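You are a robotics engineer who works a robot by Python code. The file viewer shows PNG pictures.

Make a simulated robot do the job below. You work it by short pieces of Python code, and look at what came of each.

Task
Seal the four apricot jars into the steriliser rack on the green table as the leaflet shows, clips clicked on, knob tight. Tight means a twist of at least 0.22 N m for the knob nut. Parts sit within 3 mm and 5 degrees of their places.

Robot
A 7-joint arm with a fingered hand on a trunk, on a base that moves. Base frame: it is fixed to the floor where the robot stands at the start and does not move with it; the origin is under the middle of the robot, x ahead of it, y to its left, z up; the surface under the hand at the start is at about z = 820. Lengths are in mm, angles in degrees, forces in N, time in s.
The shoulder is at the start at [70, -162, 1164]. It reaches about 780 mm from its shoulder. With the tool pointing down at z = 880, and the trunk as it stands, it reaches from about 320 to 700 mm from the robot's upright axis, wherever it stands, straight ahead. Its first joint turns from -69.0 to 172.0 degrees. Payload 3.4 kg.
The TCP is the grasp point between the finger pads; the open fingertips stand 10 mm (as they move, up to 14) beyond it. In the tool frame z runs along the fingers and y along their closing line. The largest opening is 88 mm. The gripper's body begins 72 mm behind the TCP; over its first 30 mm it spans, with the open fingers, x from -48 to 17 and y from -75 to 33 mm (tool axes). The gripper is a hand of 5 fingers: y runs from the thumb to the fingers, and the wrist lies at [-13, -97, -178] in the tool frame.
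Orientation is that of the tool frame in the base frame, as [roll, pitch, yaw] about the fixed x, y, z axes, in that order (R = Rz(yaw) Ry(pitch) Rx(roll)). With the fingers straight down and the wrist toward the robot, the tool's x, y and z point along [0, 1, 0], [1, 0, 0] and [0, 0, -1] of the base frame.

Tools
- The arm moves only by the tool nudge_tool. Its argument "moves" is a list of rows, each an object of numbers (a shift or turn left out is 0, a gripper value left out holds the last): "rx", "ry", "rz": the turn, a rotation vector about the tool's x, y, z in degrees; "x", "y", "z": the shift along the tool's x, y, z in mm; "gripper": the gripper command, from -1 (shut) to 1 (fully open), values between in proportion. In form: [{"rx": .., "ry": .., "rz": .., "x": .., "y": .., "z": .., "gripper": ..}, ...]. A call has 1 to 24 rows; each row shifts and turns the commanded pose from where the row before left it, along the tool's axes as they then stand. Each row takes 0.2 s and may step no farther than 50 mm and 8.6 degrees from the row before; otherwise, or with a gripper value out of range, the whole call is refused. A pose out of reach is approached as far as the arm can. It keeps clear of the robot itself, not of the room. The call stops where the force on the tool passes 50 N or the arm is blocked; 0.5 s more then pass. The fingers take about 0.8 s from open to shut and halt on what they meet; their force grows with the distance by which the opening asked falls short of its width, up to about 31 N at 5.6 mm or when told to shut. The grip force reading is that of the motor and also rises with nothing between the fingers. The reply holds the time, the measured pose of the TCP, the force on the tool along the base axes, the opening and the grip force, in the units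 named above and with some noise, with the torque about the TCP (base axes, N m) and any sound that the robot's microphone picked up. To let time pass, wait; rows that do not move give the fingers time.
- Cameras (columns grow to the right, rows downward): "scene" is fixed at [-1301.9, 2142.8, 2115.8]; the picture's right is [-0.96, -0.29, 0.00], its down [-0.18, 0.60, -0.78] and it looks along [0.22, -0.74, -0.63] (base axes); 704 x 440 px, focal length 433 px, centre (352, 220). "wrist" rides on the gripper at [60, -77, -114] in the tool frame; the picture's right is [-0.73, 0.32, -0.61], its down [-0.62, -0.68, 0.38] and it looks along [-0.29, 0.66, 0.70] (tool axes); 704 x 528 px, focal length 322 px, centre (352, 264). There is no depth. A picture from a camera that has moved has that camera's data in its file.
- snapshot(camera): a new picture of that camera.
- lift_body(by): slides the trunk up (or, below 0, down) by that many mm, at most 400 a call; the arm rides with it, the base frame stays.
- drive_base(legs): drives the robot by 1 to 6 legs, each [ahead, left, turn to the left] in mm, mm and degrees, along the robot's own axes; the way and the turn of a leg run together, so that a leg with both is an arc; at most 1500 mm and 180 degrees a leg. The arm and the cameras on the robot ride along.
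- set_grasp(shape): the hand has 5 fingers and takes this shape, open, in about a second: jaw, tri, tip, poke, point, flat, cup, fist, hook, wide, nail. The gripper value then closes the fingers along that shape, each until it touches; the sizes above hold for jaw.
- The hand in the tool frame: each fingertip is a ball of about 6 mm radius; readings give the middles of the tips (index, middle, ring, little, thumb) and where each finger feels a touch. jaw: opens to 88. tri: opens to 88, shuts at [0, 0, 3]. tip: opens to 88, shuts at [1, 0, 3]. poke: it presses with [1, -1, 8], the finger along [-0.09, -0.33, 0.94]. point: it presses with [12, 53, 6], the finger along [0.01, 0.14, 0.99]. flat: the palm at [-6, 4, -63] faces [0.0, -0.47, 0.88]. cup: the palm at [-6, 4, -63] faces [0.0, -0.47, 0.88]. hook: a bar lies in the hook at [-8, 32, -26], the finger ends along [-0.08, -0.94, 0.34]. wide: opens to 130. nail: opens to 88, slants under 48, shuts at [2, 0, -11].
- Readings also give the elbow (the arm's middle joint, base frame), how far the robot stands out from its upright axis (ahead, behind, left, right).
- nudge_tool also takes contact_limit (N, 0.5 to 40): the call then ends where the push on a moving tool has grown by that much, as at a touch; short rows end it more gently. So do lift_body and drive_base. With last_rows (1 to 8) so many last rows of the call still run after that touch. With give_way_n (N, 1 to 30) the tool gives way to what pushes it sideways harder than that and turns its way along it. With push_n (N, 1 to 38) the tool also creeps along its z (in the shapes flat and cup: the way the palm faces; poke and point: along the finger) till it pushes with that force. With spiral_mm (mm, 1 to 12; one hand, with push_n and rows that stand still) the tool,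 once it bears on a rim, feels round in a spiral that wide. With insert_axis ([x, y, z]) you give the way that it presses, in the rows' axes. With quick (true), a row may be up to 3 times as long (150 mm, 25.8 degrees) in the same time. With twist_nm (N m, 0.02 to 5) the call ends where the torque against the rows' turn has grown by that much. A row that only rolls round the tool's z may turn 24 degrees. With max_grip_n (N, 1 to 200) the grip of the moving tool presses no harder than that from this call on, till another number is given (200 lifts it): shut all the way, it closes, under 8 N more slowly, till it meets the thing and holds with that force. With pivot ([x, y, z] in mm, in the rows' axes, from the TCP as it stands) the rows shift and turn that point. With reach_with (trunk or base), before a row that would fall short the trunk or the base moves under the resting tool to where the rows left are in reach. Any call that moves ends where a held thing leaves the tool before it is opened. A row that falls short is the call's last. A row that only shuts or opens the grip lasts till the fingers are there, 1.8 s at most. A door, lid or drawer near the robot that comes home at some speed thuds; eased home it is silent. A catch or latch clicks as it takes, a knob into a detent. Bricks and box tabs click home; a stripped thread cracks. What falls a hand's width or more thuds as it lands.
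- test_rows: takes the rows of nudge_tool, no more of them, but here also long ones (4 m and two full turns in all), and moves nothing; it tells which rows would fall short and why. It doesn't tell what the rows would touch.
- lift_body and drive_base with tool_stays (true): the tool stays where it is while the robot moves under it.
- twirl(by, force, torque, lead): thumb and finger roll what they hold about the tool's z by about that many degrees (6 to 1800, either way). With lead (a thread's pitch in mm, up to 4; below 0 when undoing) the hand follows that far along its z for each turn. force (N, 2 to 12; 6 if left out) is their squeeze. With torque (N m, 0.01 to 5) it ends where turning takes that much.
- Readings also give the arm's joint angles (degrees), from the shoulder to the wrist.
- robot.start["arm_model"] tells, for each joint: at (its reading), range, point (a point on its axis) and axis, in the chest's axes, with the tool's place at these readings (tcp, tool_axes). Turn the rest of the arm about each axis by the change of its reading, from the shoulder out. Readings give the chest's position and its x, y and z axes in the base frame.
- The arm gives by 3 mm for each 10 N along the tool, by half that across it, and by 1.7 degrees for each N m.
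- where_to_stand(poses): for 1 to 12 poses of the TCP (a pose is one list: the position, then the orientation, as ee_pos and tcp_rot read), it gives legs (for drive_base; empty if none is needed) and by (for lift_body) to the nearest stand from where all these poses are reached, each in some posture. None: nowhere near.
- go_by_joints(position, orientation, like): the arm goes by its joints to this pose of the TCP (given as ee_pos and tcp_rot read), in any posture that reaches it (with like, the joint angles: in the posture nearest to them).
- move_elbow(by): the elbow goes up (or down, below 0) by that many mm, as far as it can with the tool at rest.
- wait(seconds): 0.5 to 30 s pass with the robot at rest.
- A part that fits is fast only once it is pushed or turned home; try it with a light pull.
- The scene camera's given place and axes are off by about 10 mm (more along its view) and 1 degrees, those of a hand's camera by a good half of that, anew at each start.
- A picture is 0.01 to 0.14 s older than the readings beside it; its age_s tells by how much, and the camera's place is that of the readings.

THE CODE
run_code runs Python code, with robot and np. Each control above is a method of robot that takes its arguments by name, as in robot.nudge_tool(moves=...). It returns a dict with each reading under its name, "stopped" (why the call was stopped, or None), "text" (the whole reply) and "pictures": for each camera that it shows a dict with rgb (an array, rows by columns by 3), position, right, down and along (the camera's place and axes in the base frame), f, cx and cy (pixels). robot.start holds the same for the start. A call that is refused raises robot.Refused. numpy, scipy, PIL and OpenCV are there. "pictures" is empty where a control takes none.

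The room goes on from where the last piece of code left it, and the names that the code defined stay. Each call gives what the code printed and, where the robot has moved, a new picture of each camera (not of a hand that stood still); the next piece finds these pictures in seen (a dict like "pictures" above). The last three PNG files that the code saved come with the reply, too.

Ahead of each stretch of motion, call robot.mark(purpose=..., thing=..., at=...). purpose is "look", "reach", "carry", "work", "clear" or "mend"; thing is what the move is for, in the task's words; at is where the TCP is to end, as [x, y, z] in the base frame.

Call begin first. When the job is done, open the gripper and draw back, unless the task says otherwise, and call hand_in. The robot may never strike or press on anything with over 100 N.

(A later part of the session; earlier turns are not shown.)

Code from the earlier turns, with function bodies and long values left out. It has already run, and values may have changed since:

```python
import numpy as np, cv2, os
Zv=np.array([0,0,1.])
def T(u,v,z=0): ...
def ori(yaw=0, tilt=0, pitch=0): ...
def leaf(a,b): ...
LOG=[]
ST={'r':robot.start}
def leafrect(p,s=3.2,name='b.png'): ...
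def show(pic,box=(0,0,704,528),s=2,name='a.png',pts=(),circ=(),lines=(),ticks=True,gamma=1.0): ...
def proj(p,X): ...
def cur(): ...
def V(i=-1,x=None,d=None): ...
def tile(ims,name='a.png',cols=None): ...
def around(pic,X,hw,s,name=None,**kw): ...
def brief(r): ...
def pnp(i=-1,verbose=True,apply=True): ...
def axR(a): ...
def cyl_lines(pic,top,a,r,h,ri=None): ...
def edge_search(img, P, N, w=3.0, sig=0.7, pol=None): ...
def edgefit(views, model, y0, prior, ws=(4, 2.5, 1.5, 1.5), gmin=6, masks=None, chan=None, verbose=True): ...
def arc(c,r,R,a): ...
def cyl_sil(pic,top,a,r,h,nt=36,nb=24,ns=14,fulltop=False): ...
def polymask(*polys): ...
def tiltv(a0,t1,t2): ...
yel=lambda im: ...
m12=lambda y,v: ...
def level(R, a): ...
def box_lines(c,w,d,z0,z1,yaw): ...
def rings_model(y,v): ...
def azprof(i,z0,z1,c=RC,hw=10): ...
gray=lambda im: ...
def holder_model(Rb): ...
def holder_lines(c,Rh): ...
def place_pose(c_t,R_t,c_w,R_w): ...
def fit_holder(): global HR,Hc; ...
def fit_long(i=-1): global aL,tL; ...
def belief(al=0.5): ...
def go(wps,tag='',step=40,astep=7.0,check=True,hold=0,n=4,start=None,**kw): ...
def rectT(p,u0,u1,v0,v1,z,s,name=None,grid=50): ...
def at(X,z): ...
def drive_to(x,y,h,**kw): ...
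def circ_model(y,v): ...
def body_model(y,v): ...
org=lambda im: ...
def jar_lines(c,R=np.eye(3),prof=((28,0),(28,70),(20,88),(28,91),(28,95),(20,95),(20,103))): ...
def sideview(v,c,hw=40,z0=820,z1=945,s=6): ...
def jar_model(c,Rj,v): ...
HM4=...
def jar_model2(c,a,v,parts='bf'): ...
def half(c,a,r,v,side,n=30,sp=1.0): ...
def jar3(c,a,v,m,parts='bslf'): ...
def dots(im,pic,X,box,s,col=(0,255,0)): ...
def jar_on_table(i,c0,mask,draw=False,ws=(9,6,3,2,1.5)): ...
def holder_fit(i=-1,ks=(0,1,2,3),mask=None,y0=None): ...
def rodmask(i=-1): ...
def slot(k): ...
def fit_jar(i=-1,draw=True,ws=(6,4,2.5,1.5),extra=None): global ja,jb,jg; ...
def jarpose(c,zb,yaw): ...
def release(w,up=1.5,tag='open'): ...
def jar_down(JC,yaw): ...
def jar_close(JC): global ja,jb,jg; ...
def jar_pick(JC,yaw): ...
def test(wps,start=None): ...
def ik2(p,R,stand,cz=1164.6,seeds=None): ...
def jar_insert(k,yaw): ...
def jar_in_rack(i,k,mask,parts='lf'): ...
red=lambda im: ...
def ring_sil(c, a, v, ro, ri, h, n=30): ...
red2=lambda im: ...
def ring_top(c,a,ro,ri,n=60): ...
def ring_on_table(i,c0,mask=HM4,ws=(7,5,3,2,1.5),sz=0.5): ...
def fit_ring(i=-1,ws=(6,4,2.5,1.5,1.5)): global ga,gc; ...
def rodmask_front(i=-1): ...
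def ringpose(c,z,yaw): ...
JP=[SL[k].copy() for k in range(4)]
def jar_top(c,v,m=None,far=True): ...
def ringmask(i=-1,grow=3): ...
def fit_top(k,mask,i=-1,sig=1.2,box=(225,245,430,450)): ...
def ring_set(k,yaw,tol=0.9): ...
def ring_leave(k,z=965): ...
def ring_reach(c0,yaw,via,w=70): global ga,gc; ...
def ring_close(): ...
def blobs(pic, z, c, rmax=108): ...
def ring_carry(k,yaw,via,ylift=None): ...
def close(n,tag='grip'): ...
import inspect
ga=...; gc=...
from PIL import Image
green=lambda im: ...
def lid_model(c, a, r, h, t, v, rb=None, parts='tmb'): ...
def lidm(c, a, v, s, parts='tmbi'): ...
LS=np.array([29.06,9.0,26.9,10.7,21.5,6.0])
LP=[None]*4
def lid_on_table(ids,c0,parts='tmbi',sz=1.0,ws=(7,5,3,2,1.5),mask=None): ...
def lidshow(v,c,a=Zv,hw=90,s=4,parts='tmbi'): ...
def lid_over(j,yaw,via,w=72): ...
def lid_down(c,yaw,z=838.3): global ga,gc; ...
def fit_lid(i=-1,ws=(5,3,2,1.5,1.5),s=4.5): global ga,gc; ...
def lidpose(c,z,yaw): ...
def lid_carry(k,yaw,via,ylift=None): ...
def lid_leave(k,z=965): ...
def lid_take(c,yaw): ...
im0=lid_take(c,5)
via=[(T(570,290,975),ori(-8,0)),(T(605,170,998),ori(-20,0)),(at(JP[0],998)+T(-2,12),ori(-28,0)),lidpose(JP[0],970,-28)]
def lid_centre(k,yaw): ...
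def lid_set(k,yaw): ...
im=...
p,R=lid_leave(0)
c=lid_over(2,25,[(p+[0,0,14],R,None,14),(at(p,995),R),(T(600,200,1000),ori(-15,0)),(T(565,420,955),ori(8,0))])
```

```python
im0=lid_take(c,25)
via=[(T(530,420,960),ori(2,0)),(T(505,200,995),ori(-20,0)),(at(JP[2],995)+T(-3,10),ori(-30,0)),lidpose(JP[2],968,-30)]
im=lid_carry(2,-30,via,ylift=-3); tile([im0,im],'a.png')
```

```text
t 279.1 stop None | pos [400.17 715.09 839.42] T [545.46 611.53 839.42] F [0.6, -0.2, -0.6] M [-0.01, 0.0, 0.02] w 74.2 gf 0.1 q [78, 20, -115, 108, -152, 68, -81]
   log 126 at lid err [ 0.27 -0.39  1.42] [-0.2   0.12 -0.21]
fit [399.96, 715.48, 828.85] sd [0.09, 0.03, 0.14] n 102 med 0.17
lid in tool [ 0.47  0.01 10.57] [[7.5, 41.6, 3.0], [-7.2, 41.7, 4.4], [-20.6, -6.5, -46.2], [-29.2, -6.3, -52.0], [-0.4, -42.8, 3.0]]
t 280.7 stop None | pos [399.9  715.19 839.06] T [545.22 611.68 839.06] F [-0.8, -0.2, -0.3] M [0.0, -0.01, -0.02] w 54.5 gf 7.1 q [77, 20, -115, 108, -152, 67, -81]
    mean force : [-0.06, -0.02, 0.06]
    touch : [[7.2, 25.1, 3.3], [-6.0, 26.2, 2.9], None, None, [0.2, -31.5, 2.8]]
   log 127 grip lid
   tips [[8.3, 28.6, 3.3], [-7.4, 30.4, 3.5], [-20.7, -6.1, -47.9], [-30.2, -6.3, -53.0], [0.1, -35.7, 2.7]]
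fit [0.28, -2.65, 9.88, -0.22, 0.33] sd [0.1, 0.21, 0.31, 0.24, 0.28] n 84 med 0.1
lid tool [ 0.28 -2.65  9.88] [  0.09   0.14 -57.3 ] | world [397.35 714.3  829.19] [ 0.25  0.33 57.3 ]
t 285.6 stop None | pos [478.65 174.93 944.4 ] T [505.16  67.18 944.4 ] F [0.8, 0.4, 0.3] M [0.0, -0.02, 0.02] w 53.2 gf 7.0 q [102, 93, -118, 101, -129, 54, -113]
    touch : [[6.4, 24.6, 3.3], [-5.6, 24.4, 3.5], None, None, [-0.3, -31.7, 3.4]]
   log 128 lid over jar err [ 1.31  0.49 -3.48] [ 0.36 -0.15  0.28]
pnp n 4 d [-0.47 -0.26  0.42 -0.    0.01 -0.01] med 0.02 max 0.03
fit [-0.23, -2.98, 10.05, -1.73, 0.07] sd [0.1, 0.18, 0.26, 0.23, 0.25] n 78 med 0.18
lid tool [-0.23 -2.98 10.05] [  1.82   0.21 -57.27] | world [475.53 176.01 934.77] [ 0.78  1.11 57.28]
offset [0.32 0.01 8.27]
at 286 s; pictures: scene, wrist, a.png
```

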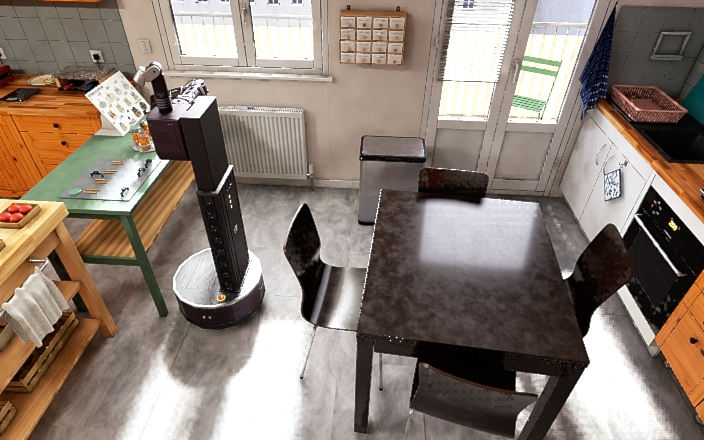

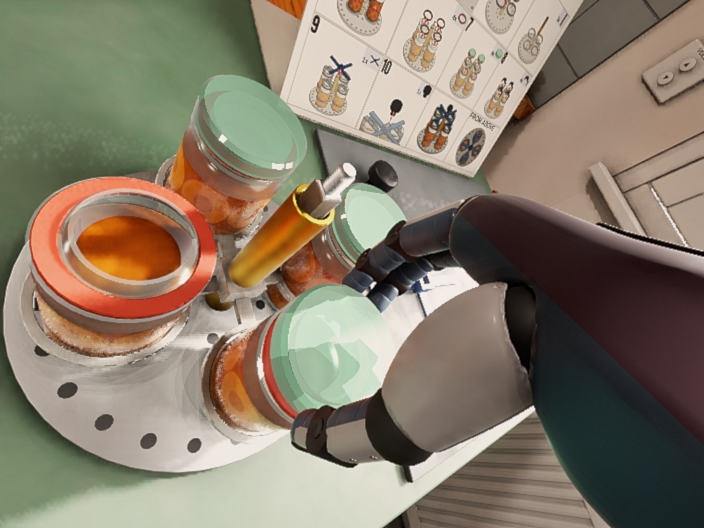

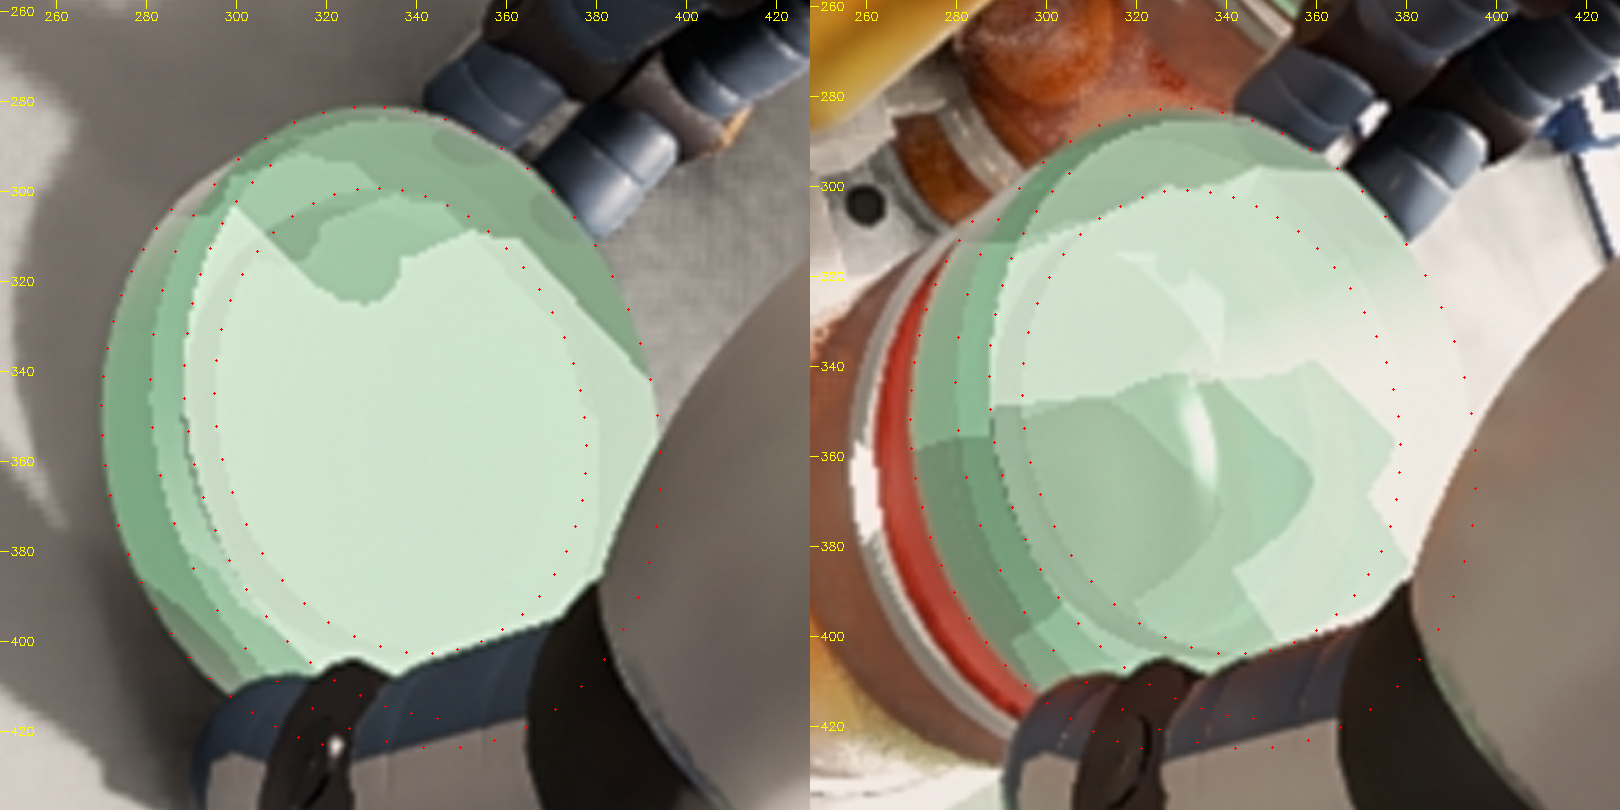

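```python
ST['tgt']=None
im=lid_set(2,-30); tile([im],'a.png')
```

```text
t 287.8 stop None | pos [478.56 174.52 936.06] T [504.99  66.8  936.06] F [-0.4, -0.8, -0.2] M [0.01, 0.0, 0.02] w 53.1 gf 6.9 q [101, 93, -119, 100, -130, 52, -110]
    mean force : [0.18, 0.14, 0.6]
    touch : [[6.6, 24.9, 4.2], [-5.4, 24.5, 2.7], None, None, [-1.2, -31.9, 2.6]]
   log 129 lid down err [0.85 0.07 1.  ] [-0.27  0.   -0.21]
pnp n 5 d [-0.37 -0.25  0.55 -0.    0.01 -0.06] med 0.06 max 0.24
fit [-0.33, -2.59, 10.29, 0.0, 0.07] sd [0.11, 0.21, 0.32, 0.26, 0.29] n 86 med 0.18
lid tool [-0.33 -2.59 10.29] [  1.82   0.28 -57.27] | world [475.99 175.51 926.31] [ 0.07  0.23 57.3 ]
offset [ 0.77 -0.49 -0.19]
at 288 s; pictures: scene, wrist, a.png
```

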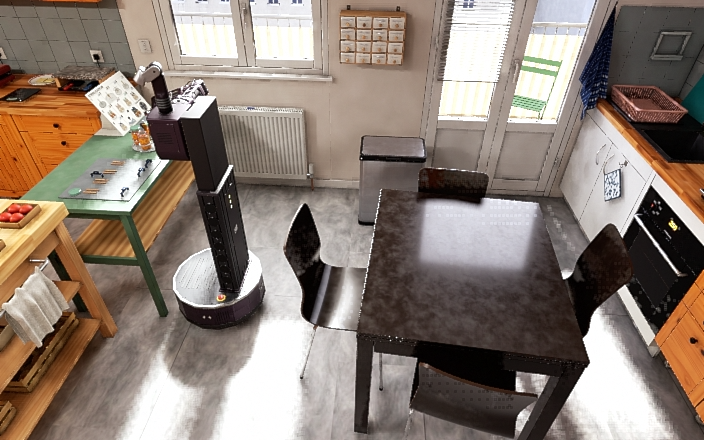

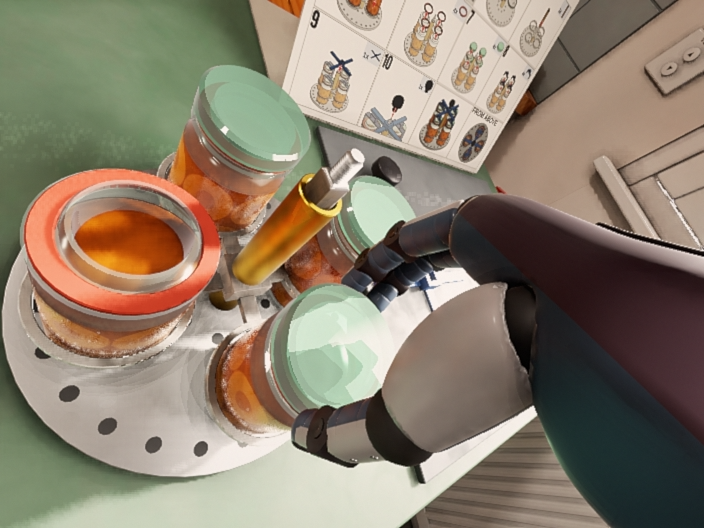

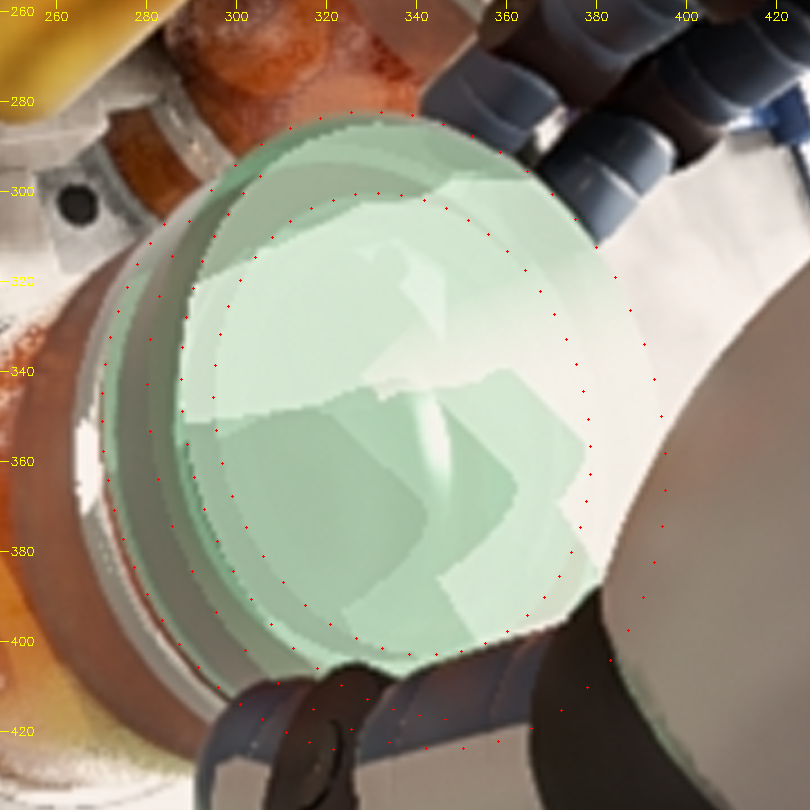

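```python
ims=[rectT(V(i),620,780,560,690,835,5,None,20) for i in (103,91)]
tile(ims,'a.png')
for yaw in (10,20,30,40):
    print(yaw,ik2(at(LP[3],838),ori(yaw,0),ST['r']['robot x, y, heading'],1214))
```

```text
10 (np.float64(23.631953366908014), array([  74.5 ,    0.63, -108.59,   50.54, -130.58,   50.18, -102.78]))
20 (np.float64(26.552217562443502), array([  73.9 ,    3.55, -106.39,   52.51, -129.57,   44.67, -113.89]))
30 (np.float64(28.750862668581483), array([  72.67,    5.75, -102.98,   52.54, -125.69,   39.68, -128.88]))
40 (np.float64(22.829767506932797), array([  70.28,    7.1 ,  -96.74,   50.65, -118.95,   36.82, -149.17]))
at 288 s; pictures: a.png
```

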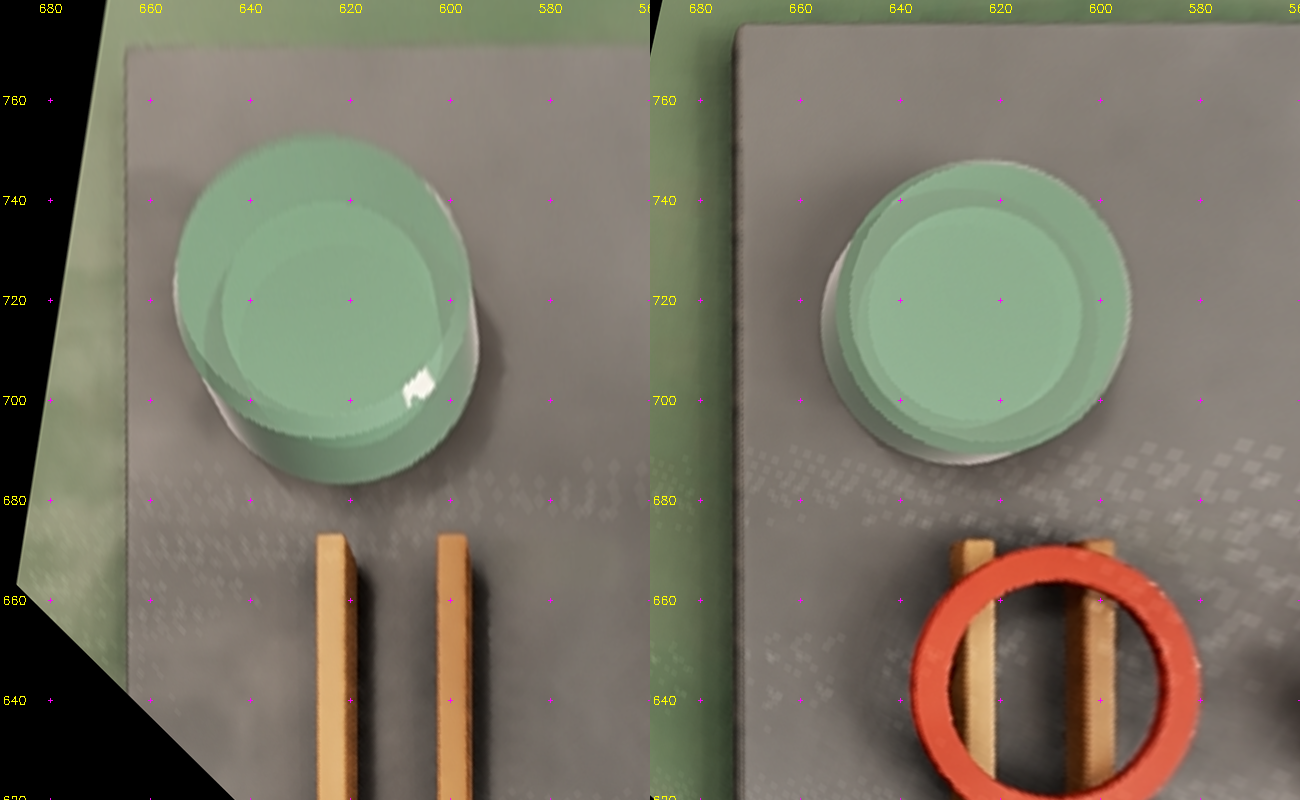

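```python
p,R=lid_leave(2)
c=lid_over(3,30,[(p+[0,0,14],R,None,14),(at(p,992),R),(T(535,220,995),ori(-12,0)),(T(630,440,955),ori(12,0))],w=67)
tile([lidshow(V(),c,s=5)],'a.png')
```

```text
t 289.2 stop None | pos [478.15 174.64 935.85] T [504.61  67.01 935.85] F [-0.3, -0.3, 1.2] M [0.0, 0.0, 0.0] w 73.0 gf 0.1 q [101, 93, -119, 100, -130, 52, -110]
    mean force : [-0.03, -0.05, 0.37]
   log 130 open
fit [475.68, 176.16, 926.23, 0.47, 0.19] sd [0.12, 0.16, 0.26, 0.28, 0.2] n 88 med 0.21
lid on jar [ 0.47  0.16 -0.27] [0.47 0.19]
t 294.2 stop None | pos [565.52 764.03 863.97] T [717.48 623.52 863.97] F [-0.4, -0.2, -0.2] M [-0.02, 0.0, 0.02] w 67.0 gf 0.0 q [81, 7, -113, 59, -120, 38, -122]
   log 131 over lid err [-0.15 -1.09 -1.03] [ 0.06 -0.05 -0.03]
fit [565.21, 764.3, 827.61] sd [0.07, 0.03, 0.12] n 121 med 0.13
[717.23 623.85 827.61] [-0.46 -0.82 -0.39]
at 294 s; pictures: scene, wrist, a.png
```

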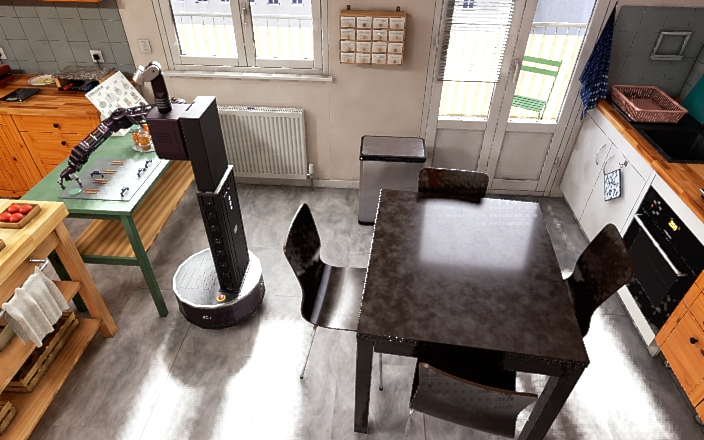

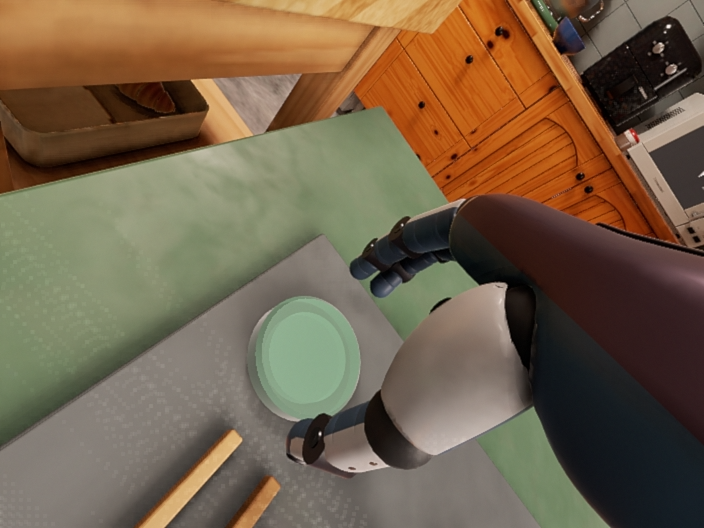

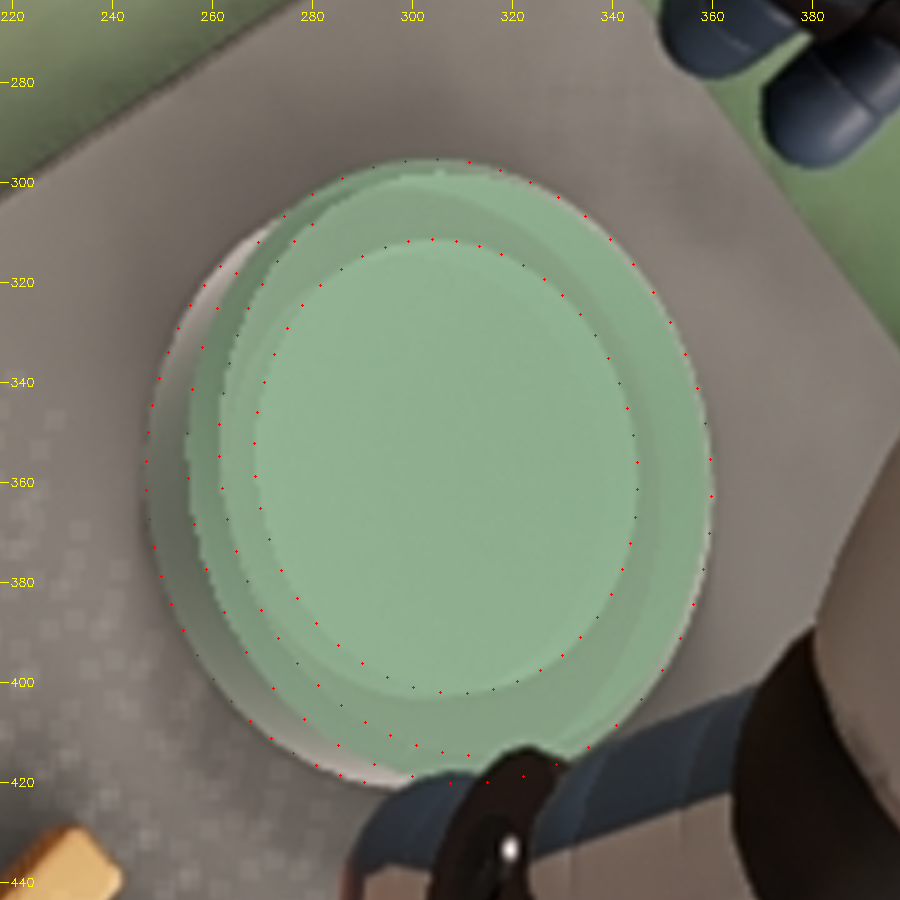

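```python
im0=lid_take(c,30)
via=[(T(640,400,950),ori(16,0)),(T(570,200,968),ori(4,0)),(at(JP[1],962)+T(0,8),ori(2,0))]
im=lid_carry(1,2,via,ylift=-2); tile([im0,im],'a.png')
```

```text
t 295.9 stop None | pos [564.96 764.49 838.24] T [717.04 624.09 838.24] F [0.0, -0.4, 1.0] M [-0.03, -0.01, -0.03] w 67.0 gf 0.1 q [78, 6, -114, 55, -121, 36, -122]
    touch : [None, [-9.3, 40.6, 9.5], None, None, None]
   log 132 at lid err [0.02 0.35 0.24] [ 0.08 -0.09  0.02]
fit [565.55, 764.84, 828.3] sd [0.09, 0.03, 0.13] n 104 med 0.18
lid in tool [0.   0.67 9.94] [[7.6, 39.7, 3.4], [-8.3, 39.8, 3.2], [-20.8, -7.0, -45.6], [-30.9, -7.3, -52.1], [0.3, -40.8, 1.5]]
t 297.5 stop None | pos [565.17 764.   838.12] T [717.13 623.56 838.12] F [0.7, -0.4, -0.1] M [0.01, 0.01, -0.01] w 52.1 gf 6.9 q [78, 6, -114, 55, -121, 36, -123]
    mean force : [-0.1, 0.18, 0.59]
    touch : [[7.2, 28.7, 2.9], [-5.7, 28.7, 3.2], None, None, [0.8, -28.2, 3.0]]
   log 133 grip lid
   tips [[8.8, 33.2, 3.7], [-7.9, 32.6, 2.7], [-20.9, -6.1, -51.5], [-30.3, -6.9, -56.4], [0.1, -31.1, 1.5]]
fit [0.64, 1.25, 9.0, -0.47, 0.24] sd [0.1, 0.22, 0.31, 0.29, 0.32] n 74 med 0.18
lid tool [0.64 1.25 9.  ] [  0.49   0.36 -57.3 ] | world [565.93 765.17 829.12] [ 0.05  0.6  57.3 ]
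t 302.0 stop None | pos [511.78 254.39 948.61] T [554.71 137.59 948.61] F [-0.4, 0.5, -0.4] M [0.0, 0.0, 0.01] w 52.7 gf 6.7 q [104, 86, -121, 99, -114, 40, -144]
    touch : [[5.8, 29.8, 3.8], [-6.0, 29.9, 3.9], None, None, [-0.3, -26.1, 3.0]]
   log 134 lid over jar err [-0.72  0.3   1.62] [-0.4  -0.08  0.08]
pnp n 7 d [-0.14 -0.78  0.13 -0.    0.01 -0.05] med 0.05 max 0.12
fit [0.97, 1.03, 8.66, 1.06, -0.62] sd [0.11, 0.21, 0.28, 0.26, 0.32] n 83 med 0.17
lid tool [0.97 1.03 8.66] [ -0.57  -0.25 -57.3 ] | world [512.7  254.63 940.09] [-0.64 -0.68 57.29]
offset [-1.09 -0.21 13.59]
at 302 s; pictures: scene, wrist, a.png
```

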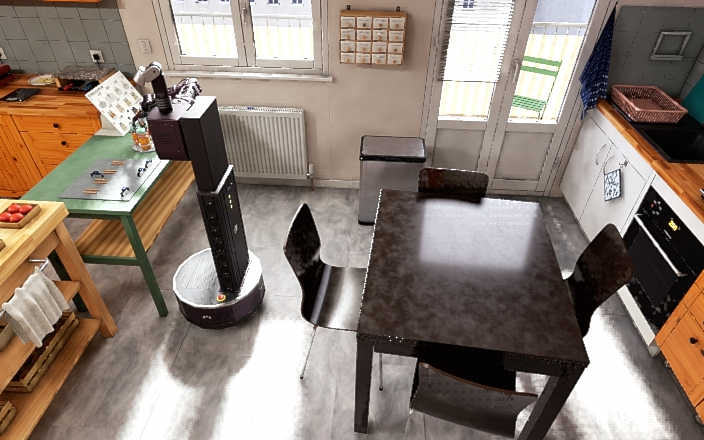

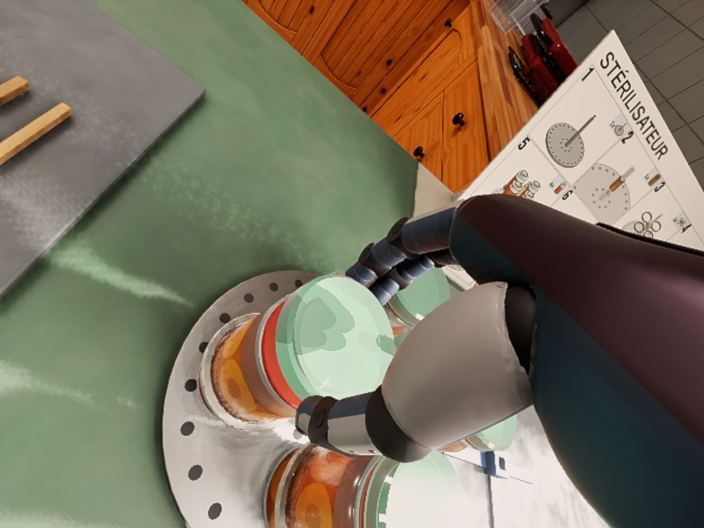

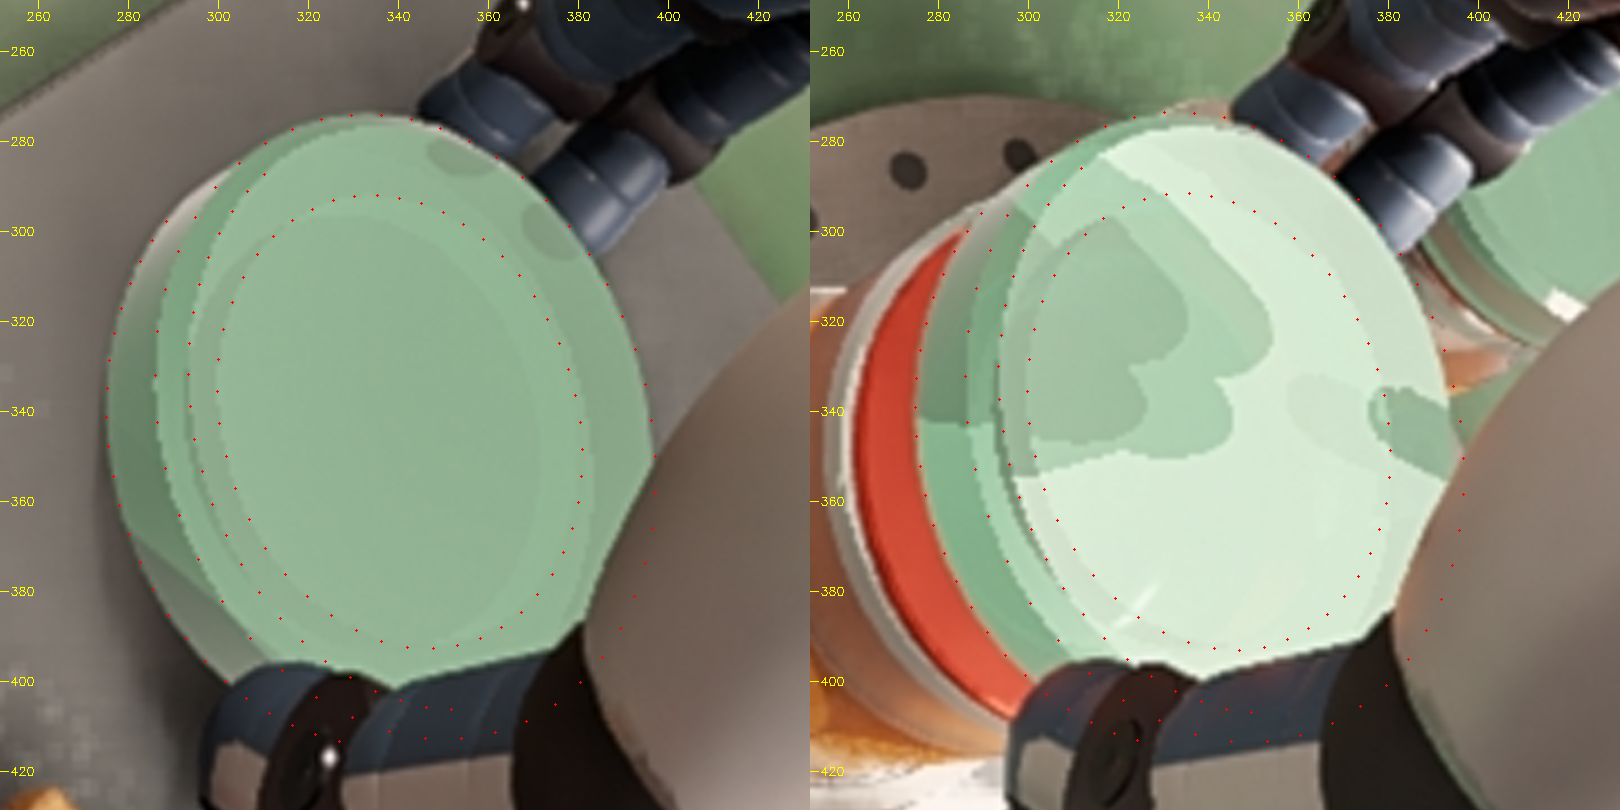

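```python
k=1;yaw=2
r=go([lidpose(JP[k]+[-0.3,0,0],933.5,yaw),(*lidpose(JP[k]+[-0.3,0,0],925,yaw),None,1.7)],'lid down',step=3.4,contact_limit=3,hold=2,start=belief(0.6))
pnp(); im=fit_lid(); p,R=cur(); print('offset',p+R@gc-at(JP[k],926.5)); tile([im],'a.png')
```

```text
t 304.1 stop stopped in row 8: the force on the tool changed by as much as was asked; the commanded pose now lies on the row's line, as far along as the tool got | pos [512.87 253.16 937.16] T [555.51 136.15 937.16] F [-0.4, 0.4, 0.6] M [-0.04, -0.01, 0.01] w 52.6 gf 7.2 q [102, 85, -122, 98, -114, 38, -143]
    touch : [[6.2, 28.8, 3.1], [-6.2, 28.9, 3.5], None, None, [1.2, -28.3, 3.6]]
    stopped in row 8 : the force on the tool changed by as much as was asked; the commanded pose now lies on the row's line, as far along as the tool got
   log 135 lid down err [ 0.35 -0.76  3.48] [0.27 0.03 0.13]
pnp n 7 d [-0.35 -0.25 -0.39  0.01  0.    0.02] med 0.06 max 0.1
fit [0.84, 1.23, 9.6, -0.67, 0.36] sd [0.1, 0.2, 0.29, 0.25, 0.27] n 89 med 0.18
lid tool [0.84 1.23 9.6 ] [  0.1   0.1 -57.3] | world [513.67 253.74 927.16] [ 0.36  0.4  57.3 ]
offset [-0.11 -1.1   0.66]
at 304 s; pictures: scene, wrist, a.png
```

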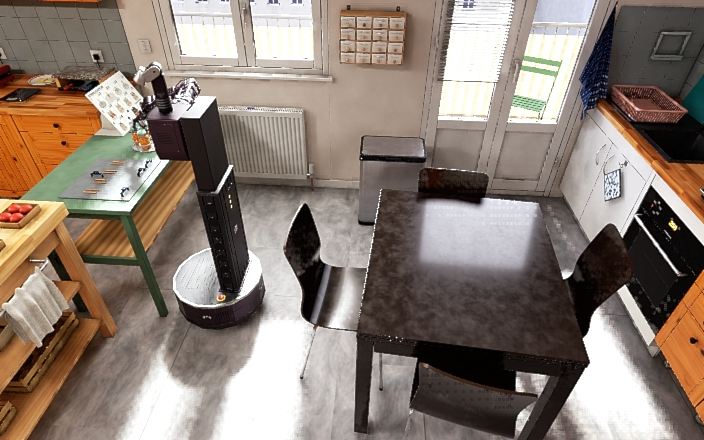

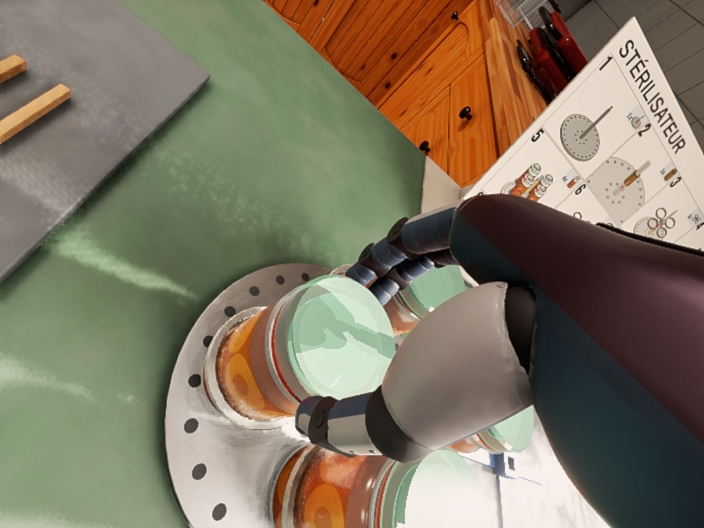

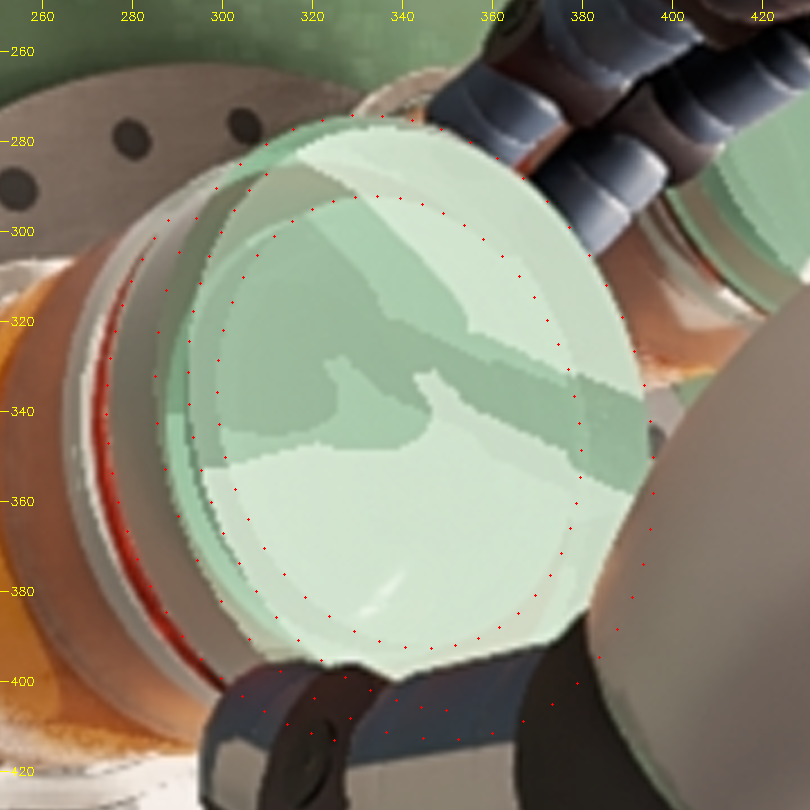

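```python
p,R=lid_leave(1)
go([(p+[0,0,14],R,None,14),(at(p,990)+T(0,12),R)],'up',step=25); pnp()
LJ={}
a=edgefit([V()],lambda y,v:lidm(y[:3],tiltv(Zv,*y[3:5]),v,LS),[*JP[1][:2],926.3,0,0],[1.5,1.5,1,3,3],chan=green,gmin=2.5,ws=(4,3,2,1.5),masks=[HM4|rodmask_front()]); print('lid on jar',a[:3]-at(JP[1],926.5),a[3:])
tile([lidshow(V(),a[:3],tiltv(Zv,*a[3:5]),s=5)],'a.png')
```

```text
t 306.3 stop None | pos [513.41 254.33 935.15] T [556.28 137.18 935.15] F [0.3, 0.4, 1.1] M [-0.02, 0.01, 0.0] w 74.5 gf 0.1 q [102, 85, -122, 98, -115, 38, -142]
    mean force : [-0.13, 0.28, -0.03]
   log 136 open
fit [514.63, 254.24, 926.3, 0.14, 0.21] sd [0.18, 0.09, 0.26, 0.23, 0.25] n 95 med 0.22
lid on jar [ 0.85 -0.6  -0.2 ] [0.14 0.21]
t 307.5 stop None | pos [510.45 265.94 991.05] T [555.91 149.15 991.05] F [-0.4, -0.4, -0.5] M [0.03, 0.0, 0.01] w 74.4 gf 0.1 q [107, 87, -115, 103, -111, 50, -146]
   log 137 up err [-0.36 -0.11  1.05] [ 0.04 -0.07  0.03]
pnp n 9 d [-0.81 -0.79  0.28  0.    0.05 -0.05] med 0.05 max 0.29
fit [512.98, 254.58, 927.56, -2.15, -0.9] sd [0.15, 0.13, 0.3, 0.37, 0.34] n 88 med 0.26
lid on jar [-0.8  -0.26  1.06] [-2.15 -0.9 ]
at 308 s; pictures: scene, wrist, a.png
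```

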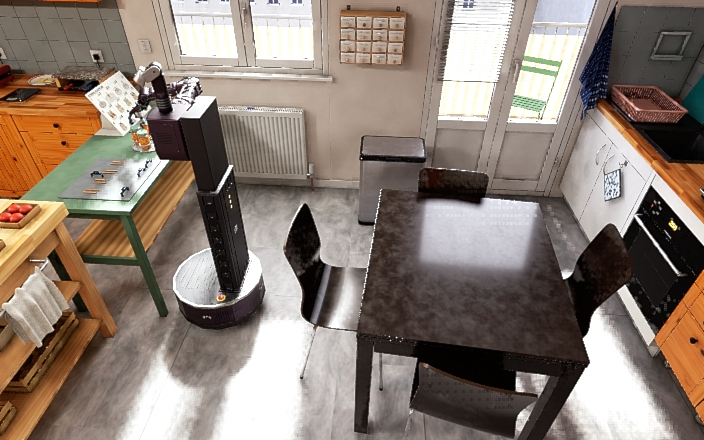

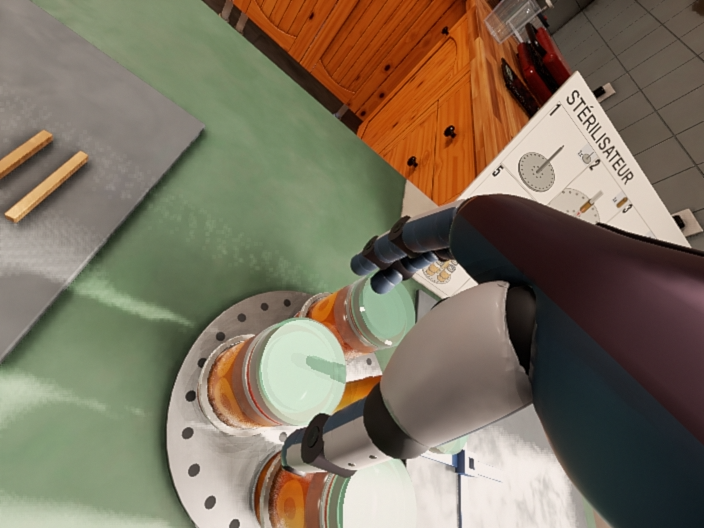

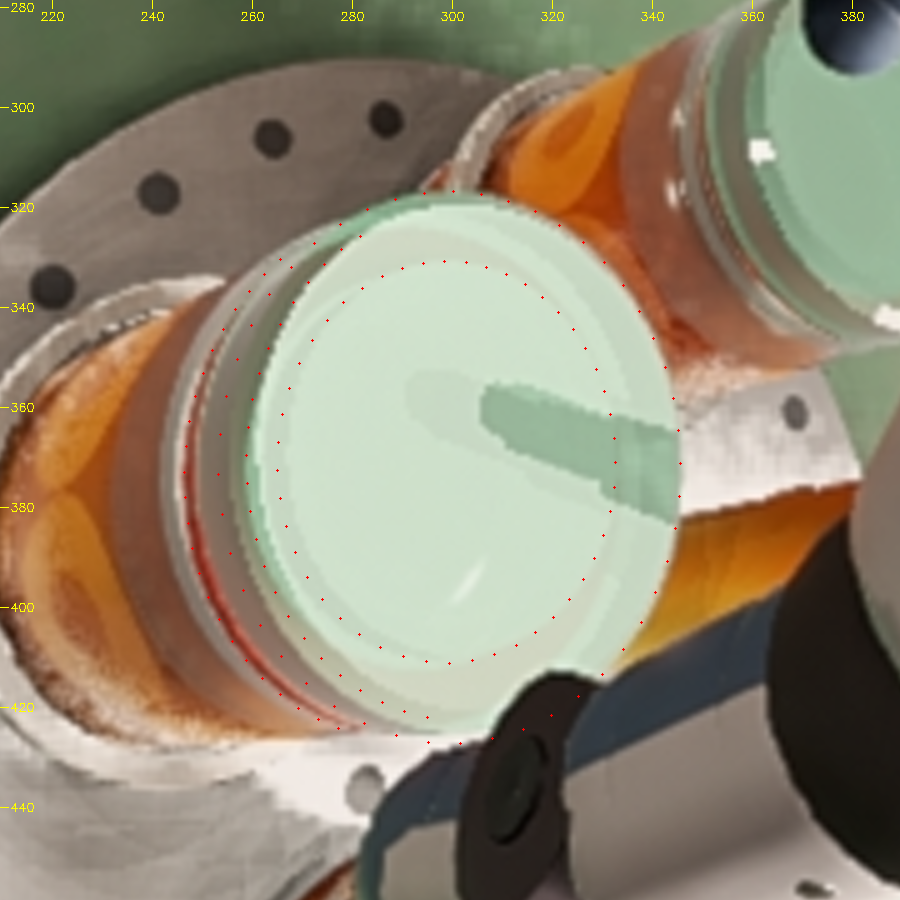

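```python
C4=T(680.3,472.9,845)
o=[]
for j,c in enumerate([T(457,328,845),T(457,422,845),T(457,611,845),C4]):
    o=[]
    for i in range(39,len(LOG)):
        v=V(i); d=(c-v['position'])@v['along']
        if d>30:
            q=proj(v,c)
            if 10<q[0]<690 and 10<q[1]<520 and not HM4[int(q[1]),int(q[0])]: o.append((i,int(q[0]),int(q[1]),int(d)))
    print(j,o)
tile([around(V(i),C4,100,4,gamma=0.6) for i in (83,84,103,100)],'a.png',2)
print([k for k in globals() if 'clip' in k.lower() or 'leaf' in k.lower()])
```

```text
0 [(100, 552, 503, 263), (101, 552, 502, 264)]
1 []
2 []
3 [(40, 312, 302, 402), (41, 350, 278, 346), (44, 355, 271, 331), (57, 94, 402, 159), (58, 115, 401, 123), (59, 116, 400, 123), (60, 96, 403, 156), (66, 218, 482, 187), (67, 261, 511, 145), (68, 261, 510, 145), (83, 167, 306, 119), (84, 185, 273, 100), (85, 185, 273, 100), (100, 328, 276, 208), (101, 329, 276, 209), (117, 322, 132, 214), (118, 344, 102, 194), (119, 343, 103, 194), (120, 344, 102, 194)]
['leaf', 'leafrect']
at 308 s; pictures: a.png
```

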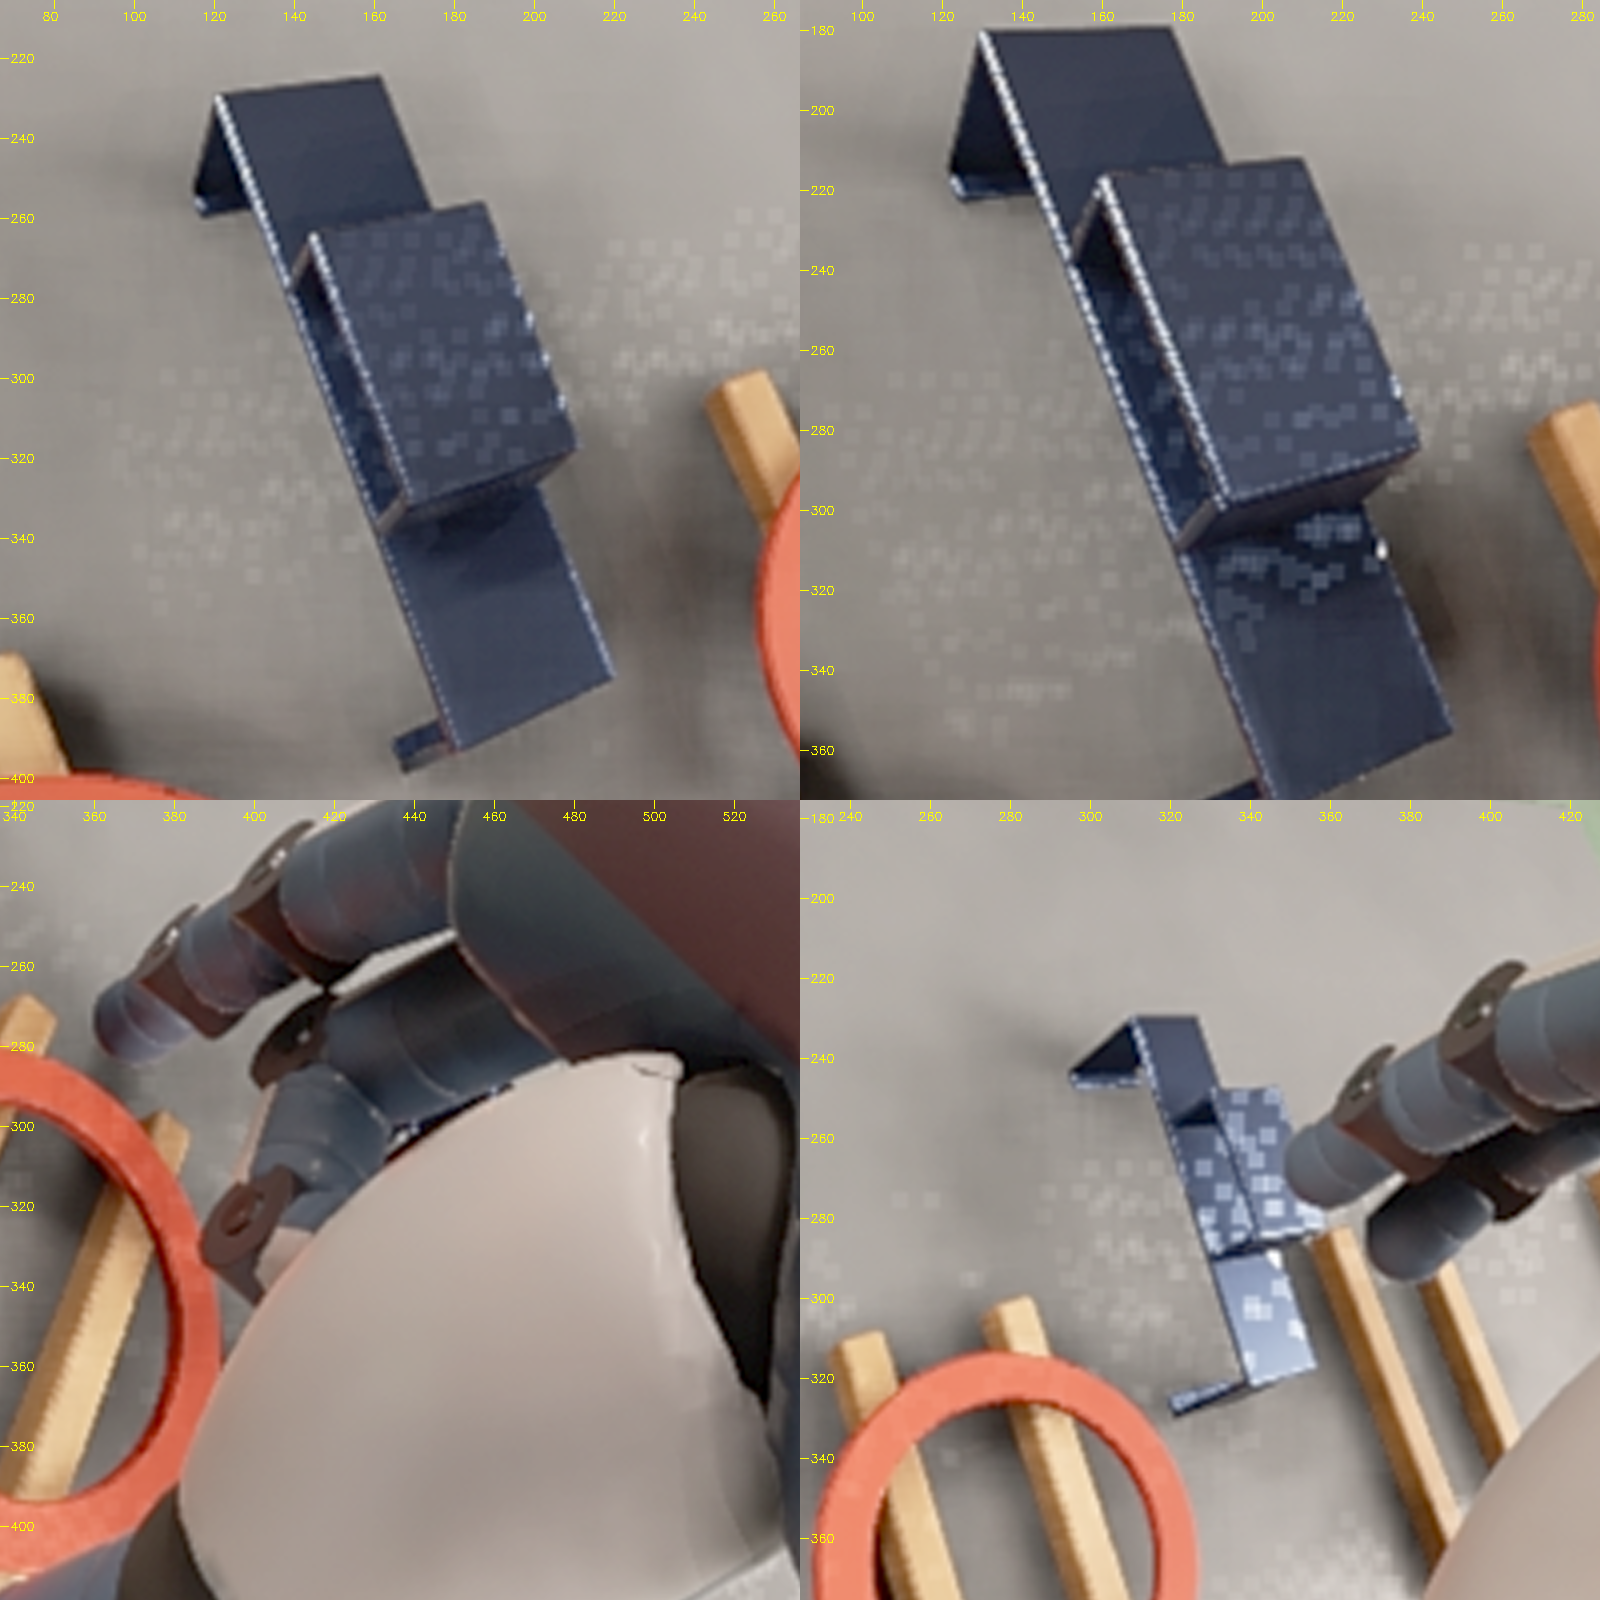

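```python
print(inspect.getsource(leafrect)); print(type(leaf))
tile([show(V(114),(270,60,530,210),7,None,ticks=False)],'a.png')
for i in (5,6,7,8,9): pass
ims=[Image.fromarray(LOG[i]['pic']['rgb']) for i in (5,6,8,19)]
W=Image.new('RGB',(1408,1056))
for j,im in enumerate(ims): W.paste(im,((j%2)*704,(j//2)*528))
W.save('b.png')
```

```text
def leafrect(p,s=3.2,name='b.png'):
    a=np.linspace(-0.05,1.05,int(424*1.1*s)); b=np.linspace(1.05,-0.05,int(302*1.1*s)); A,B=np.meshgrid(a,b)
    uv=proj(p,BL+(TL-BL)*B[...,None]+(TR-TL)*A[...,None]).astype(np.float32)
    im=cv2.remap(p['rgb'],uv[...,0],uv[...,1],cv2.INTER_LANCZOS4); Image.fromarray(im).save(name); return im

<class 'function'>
at 308 s; pictures: a.png, b.png
```

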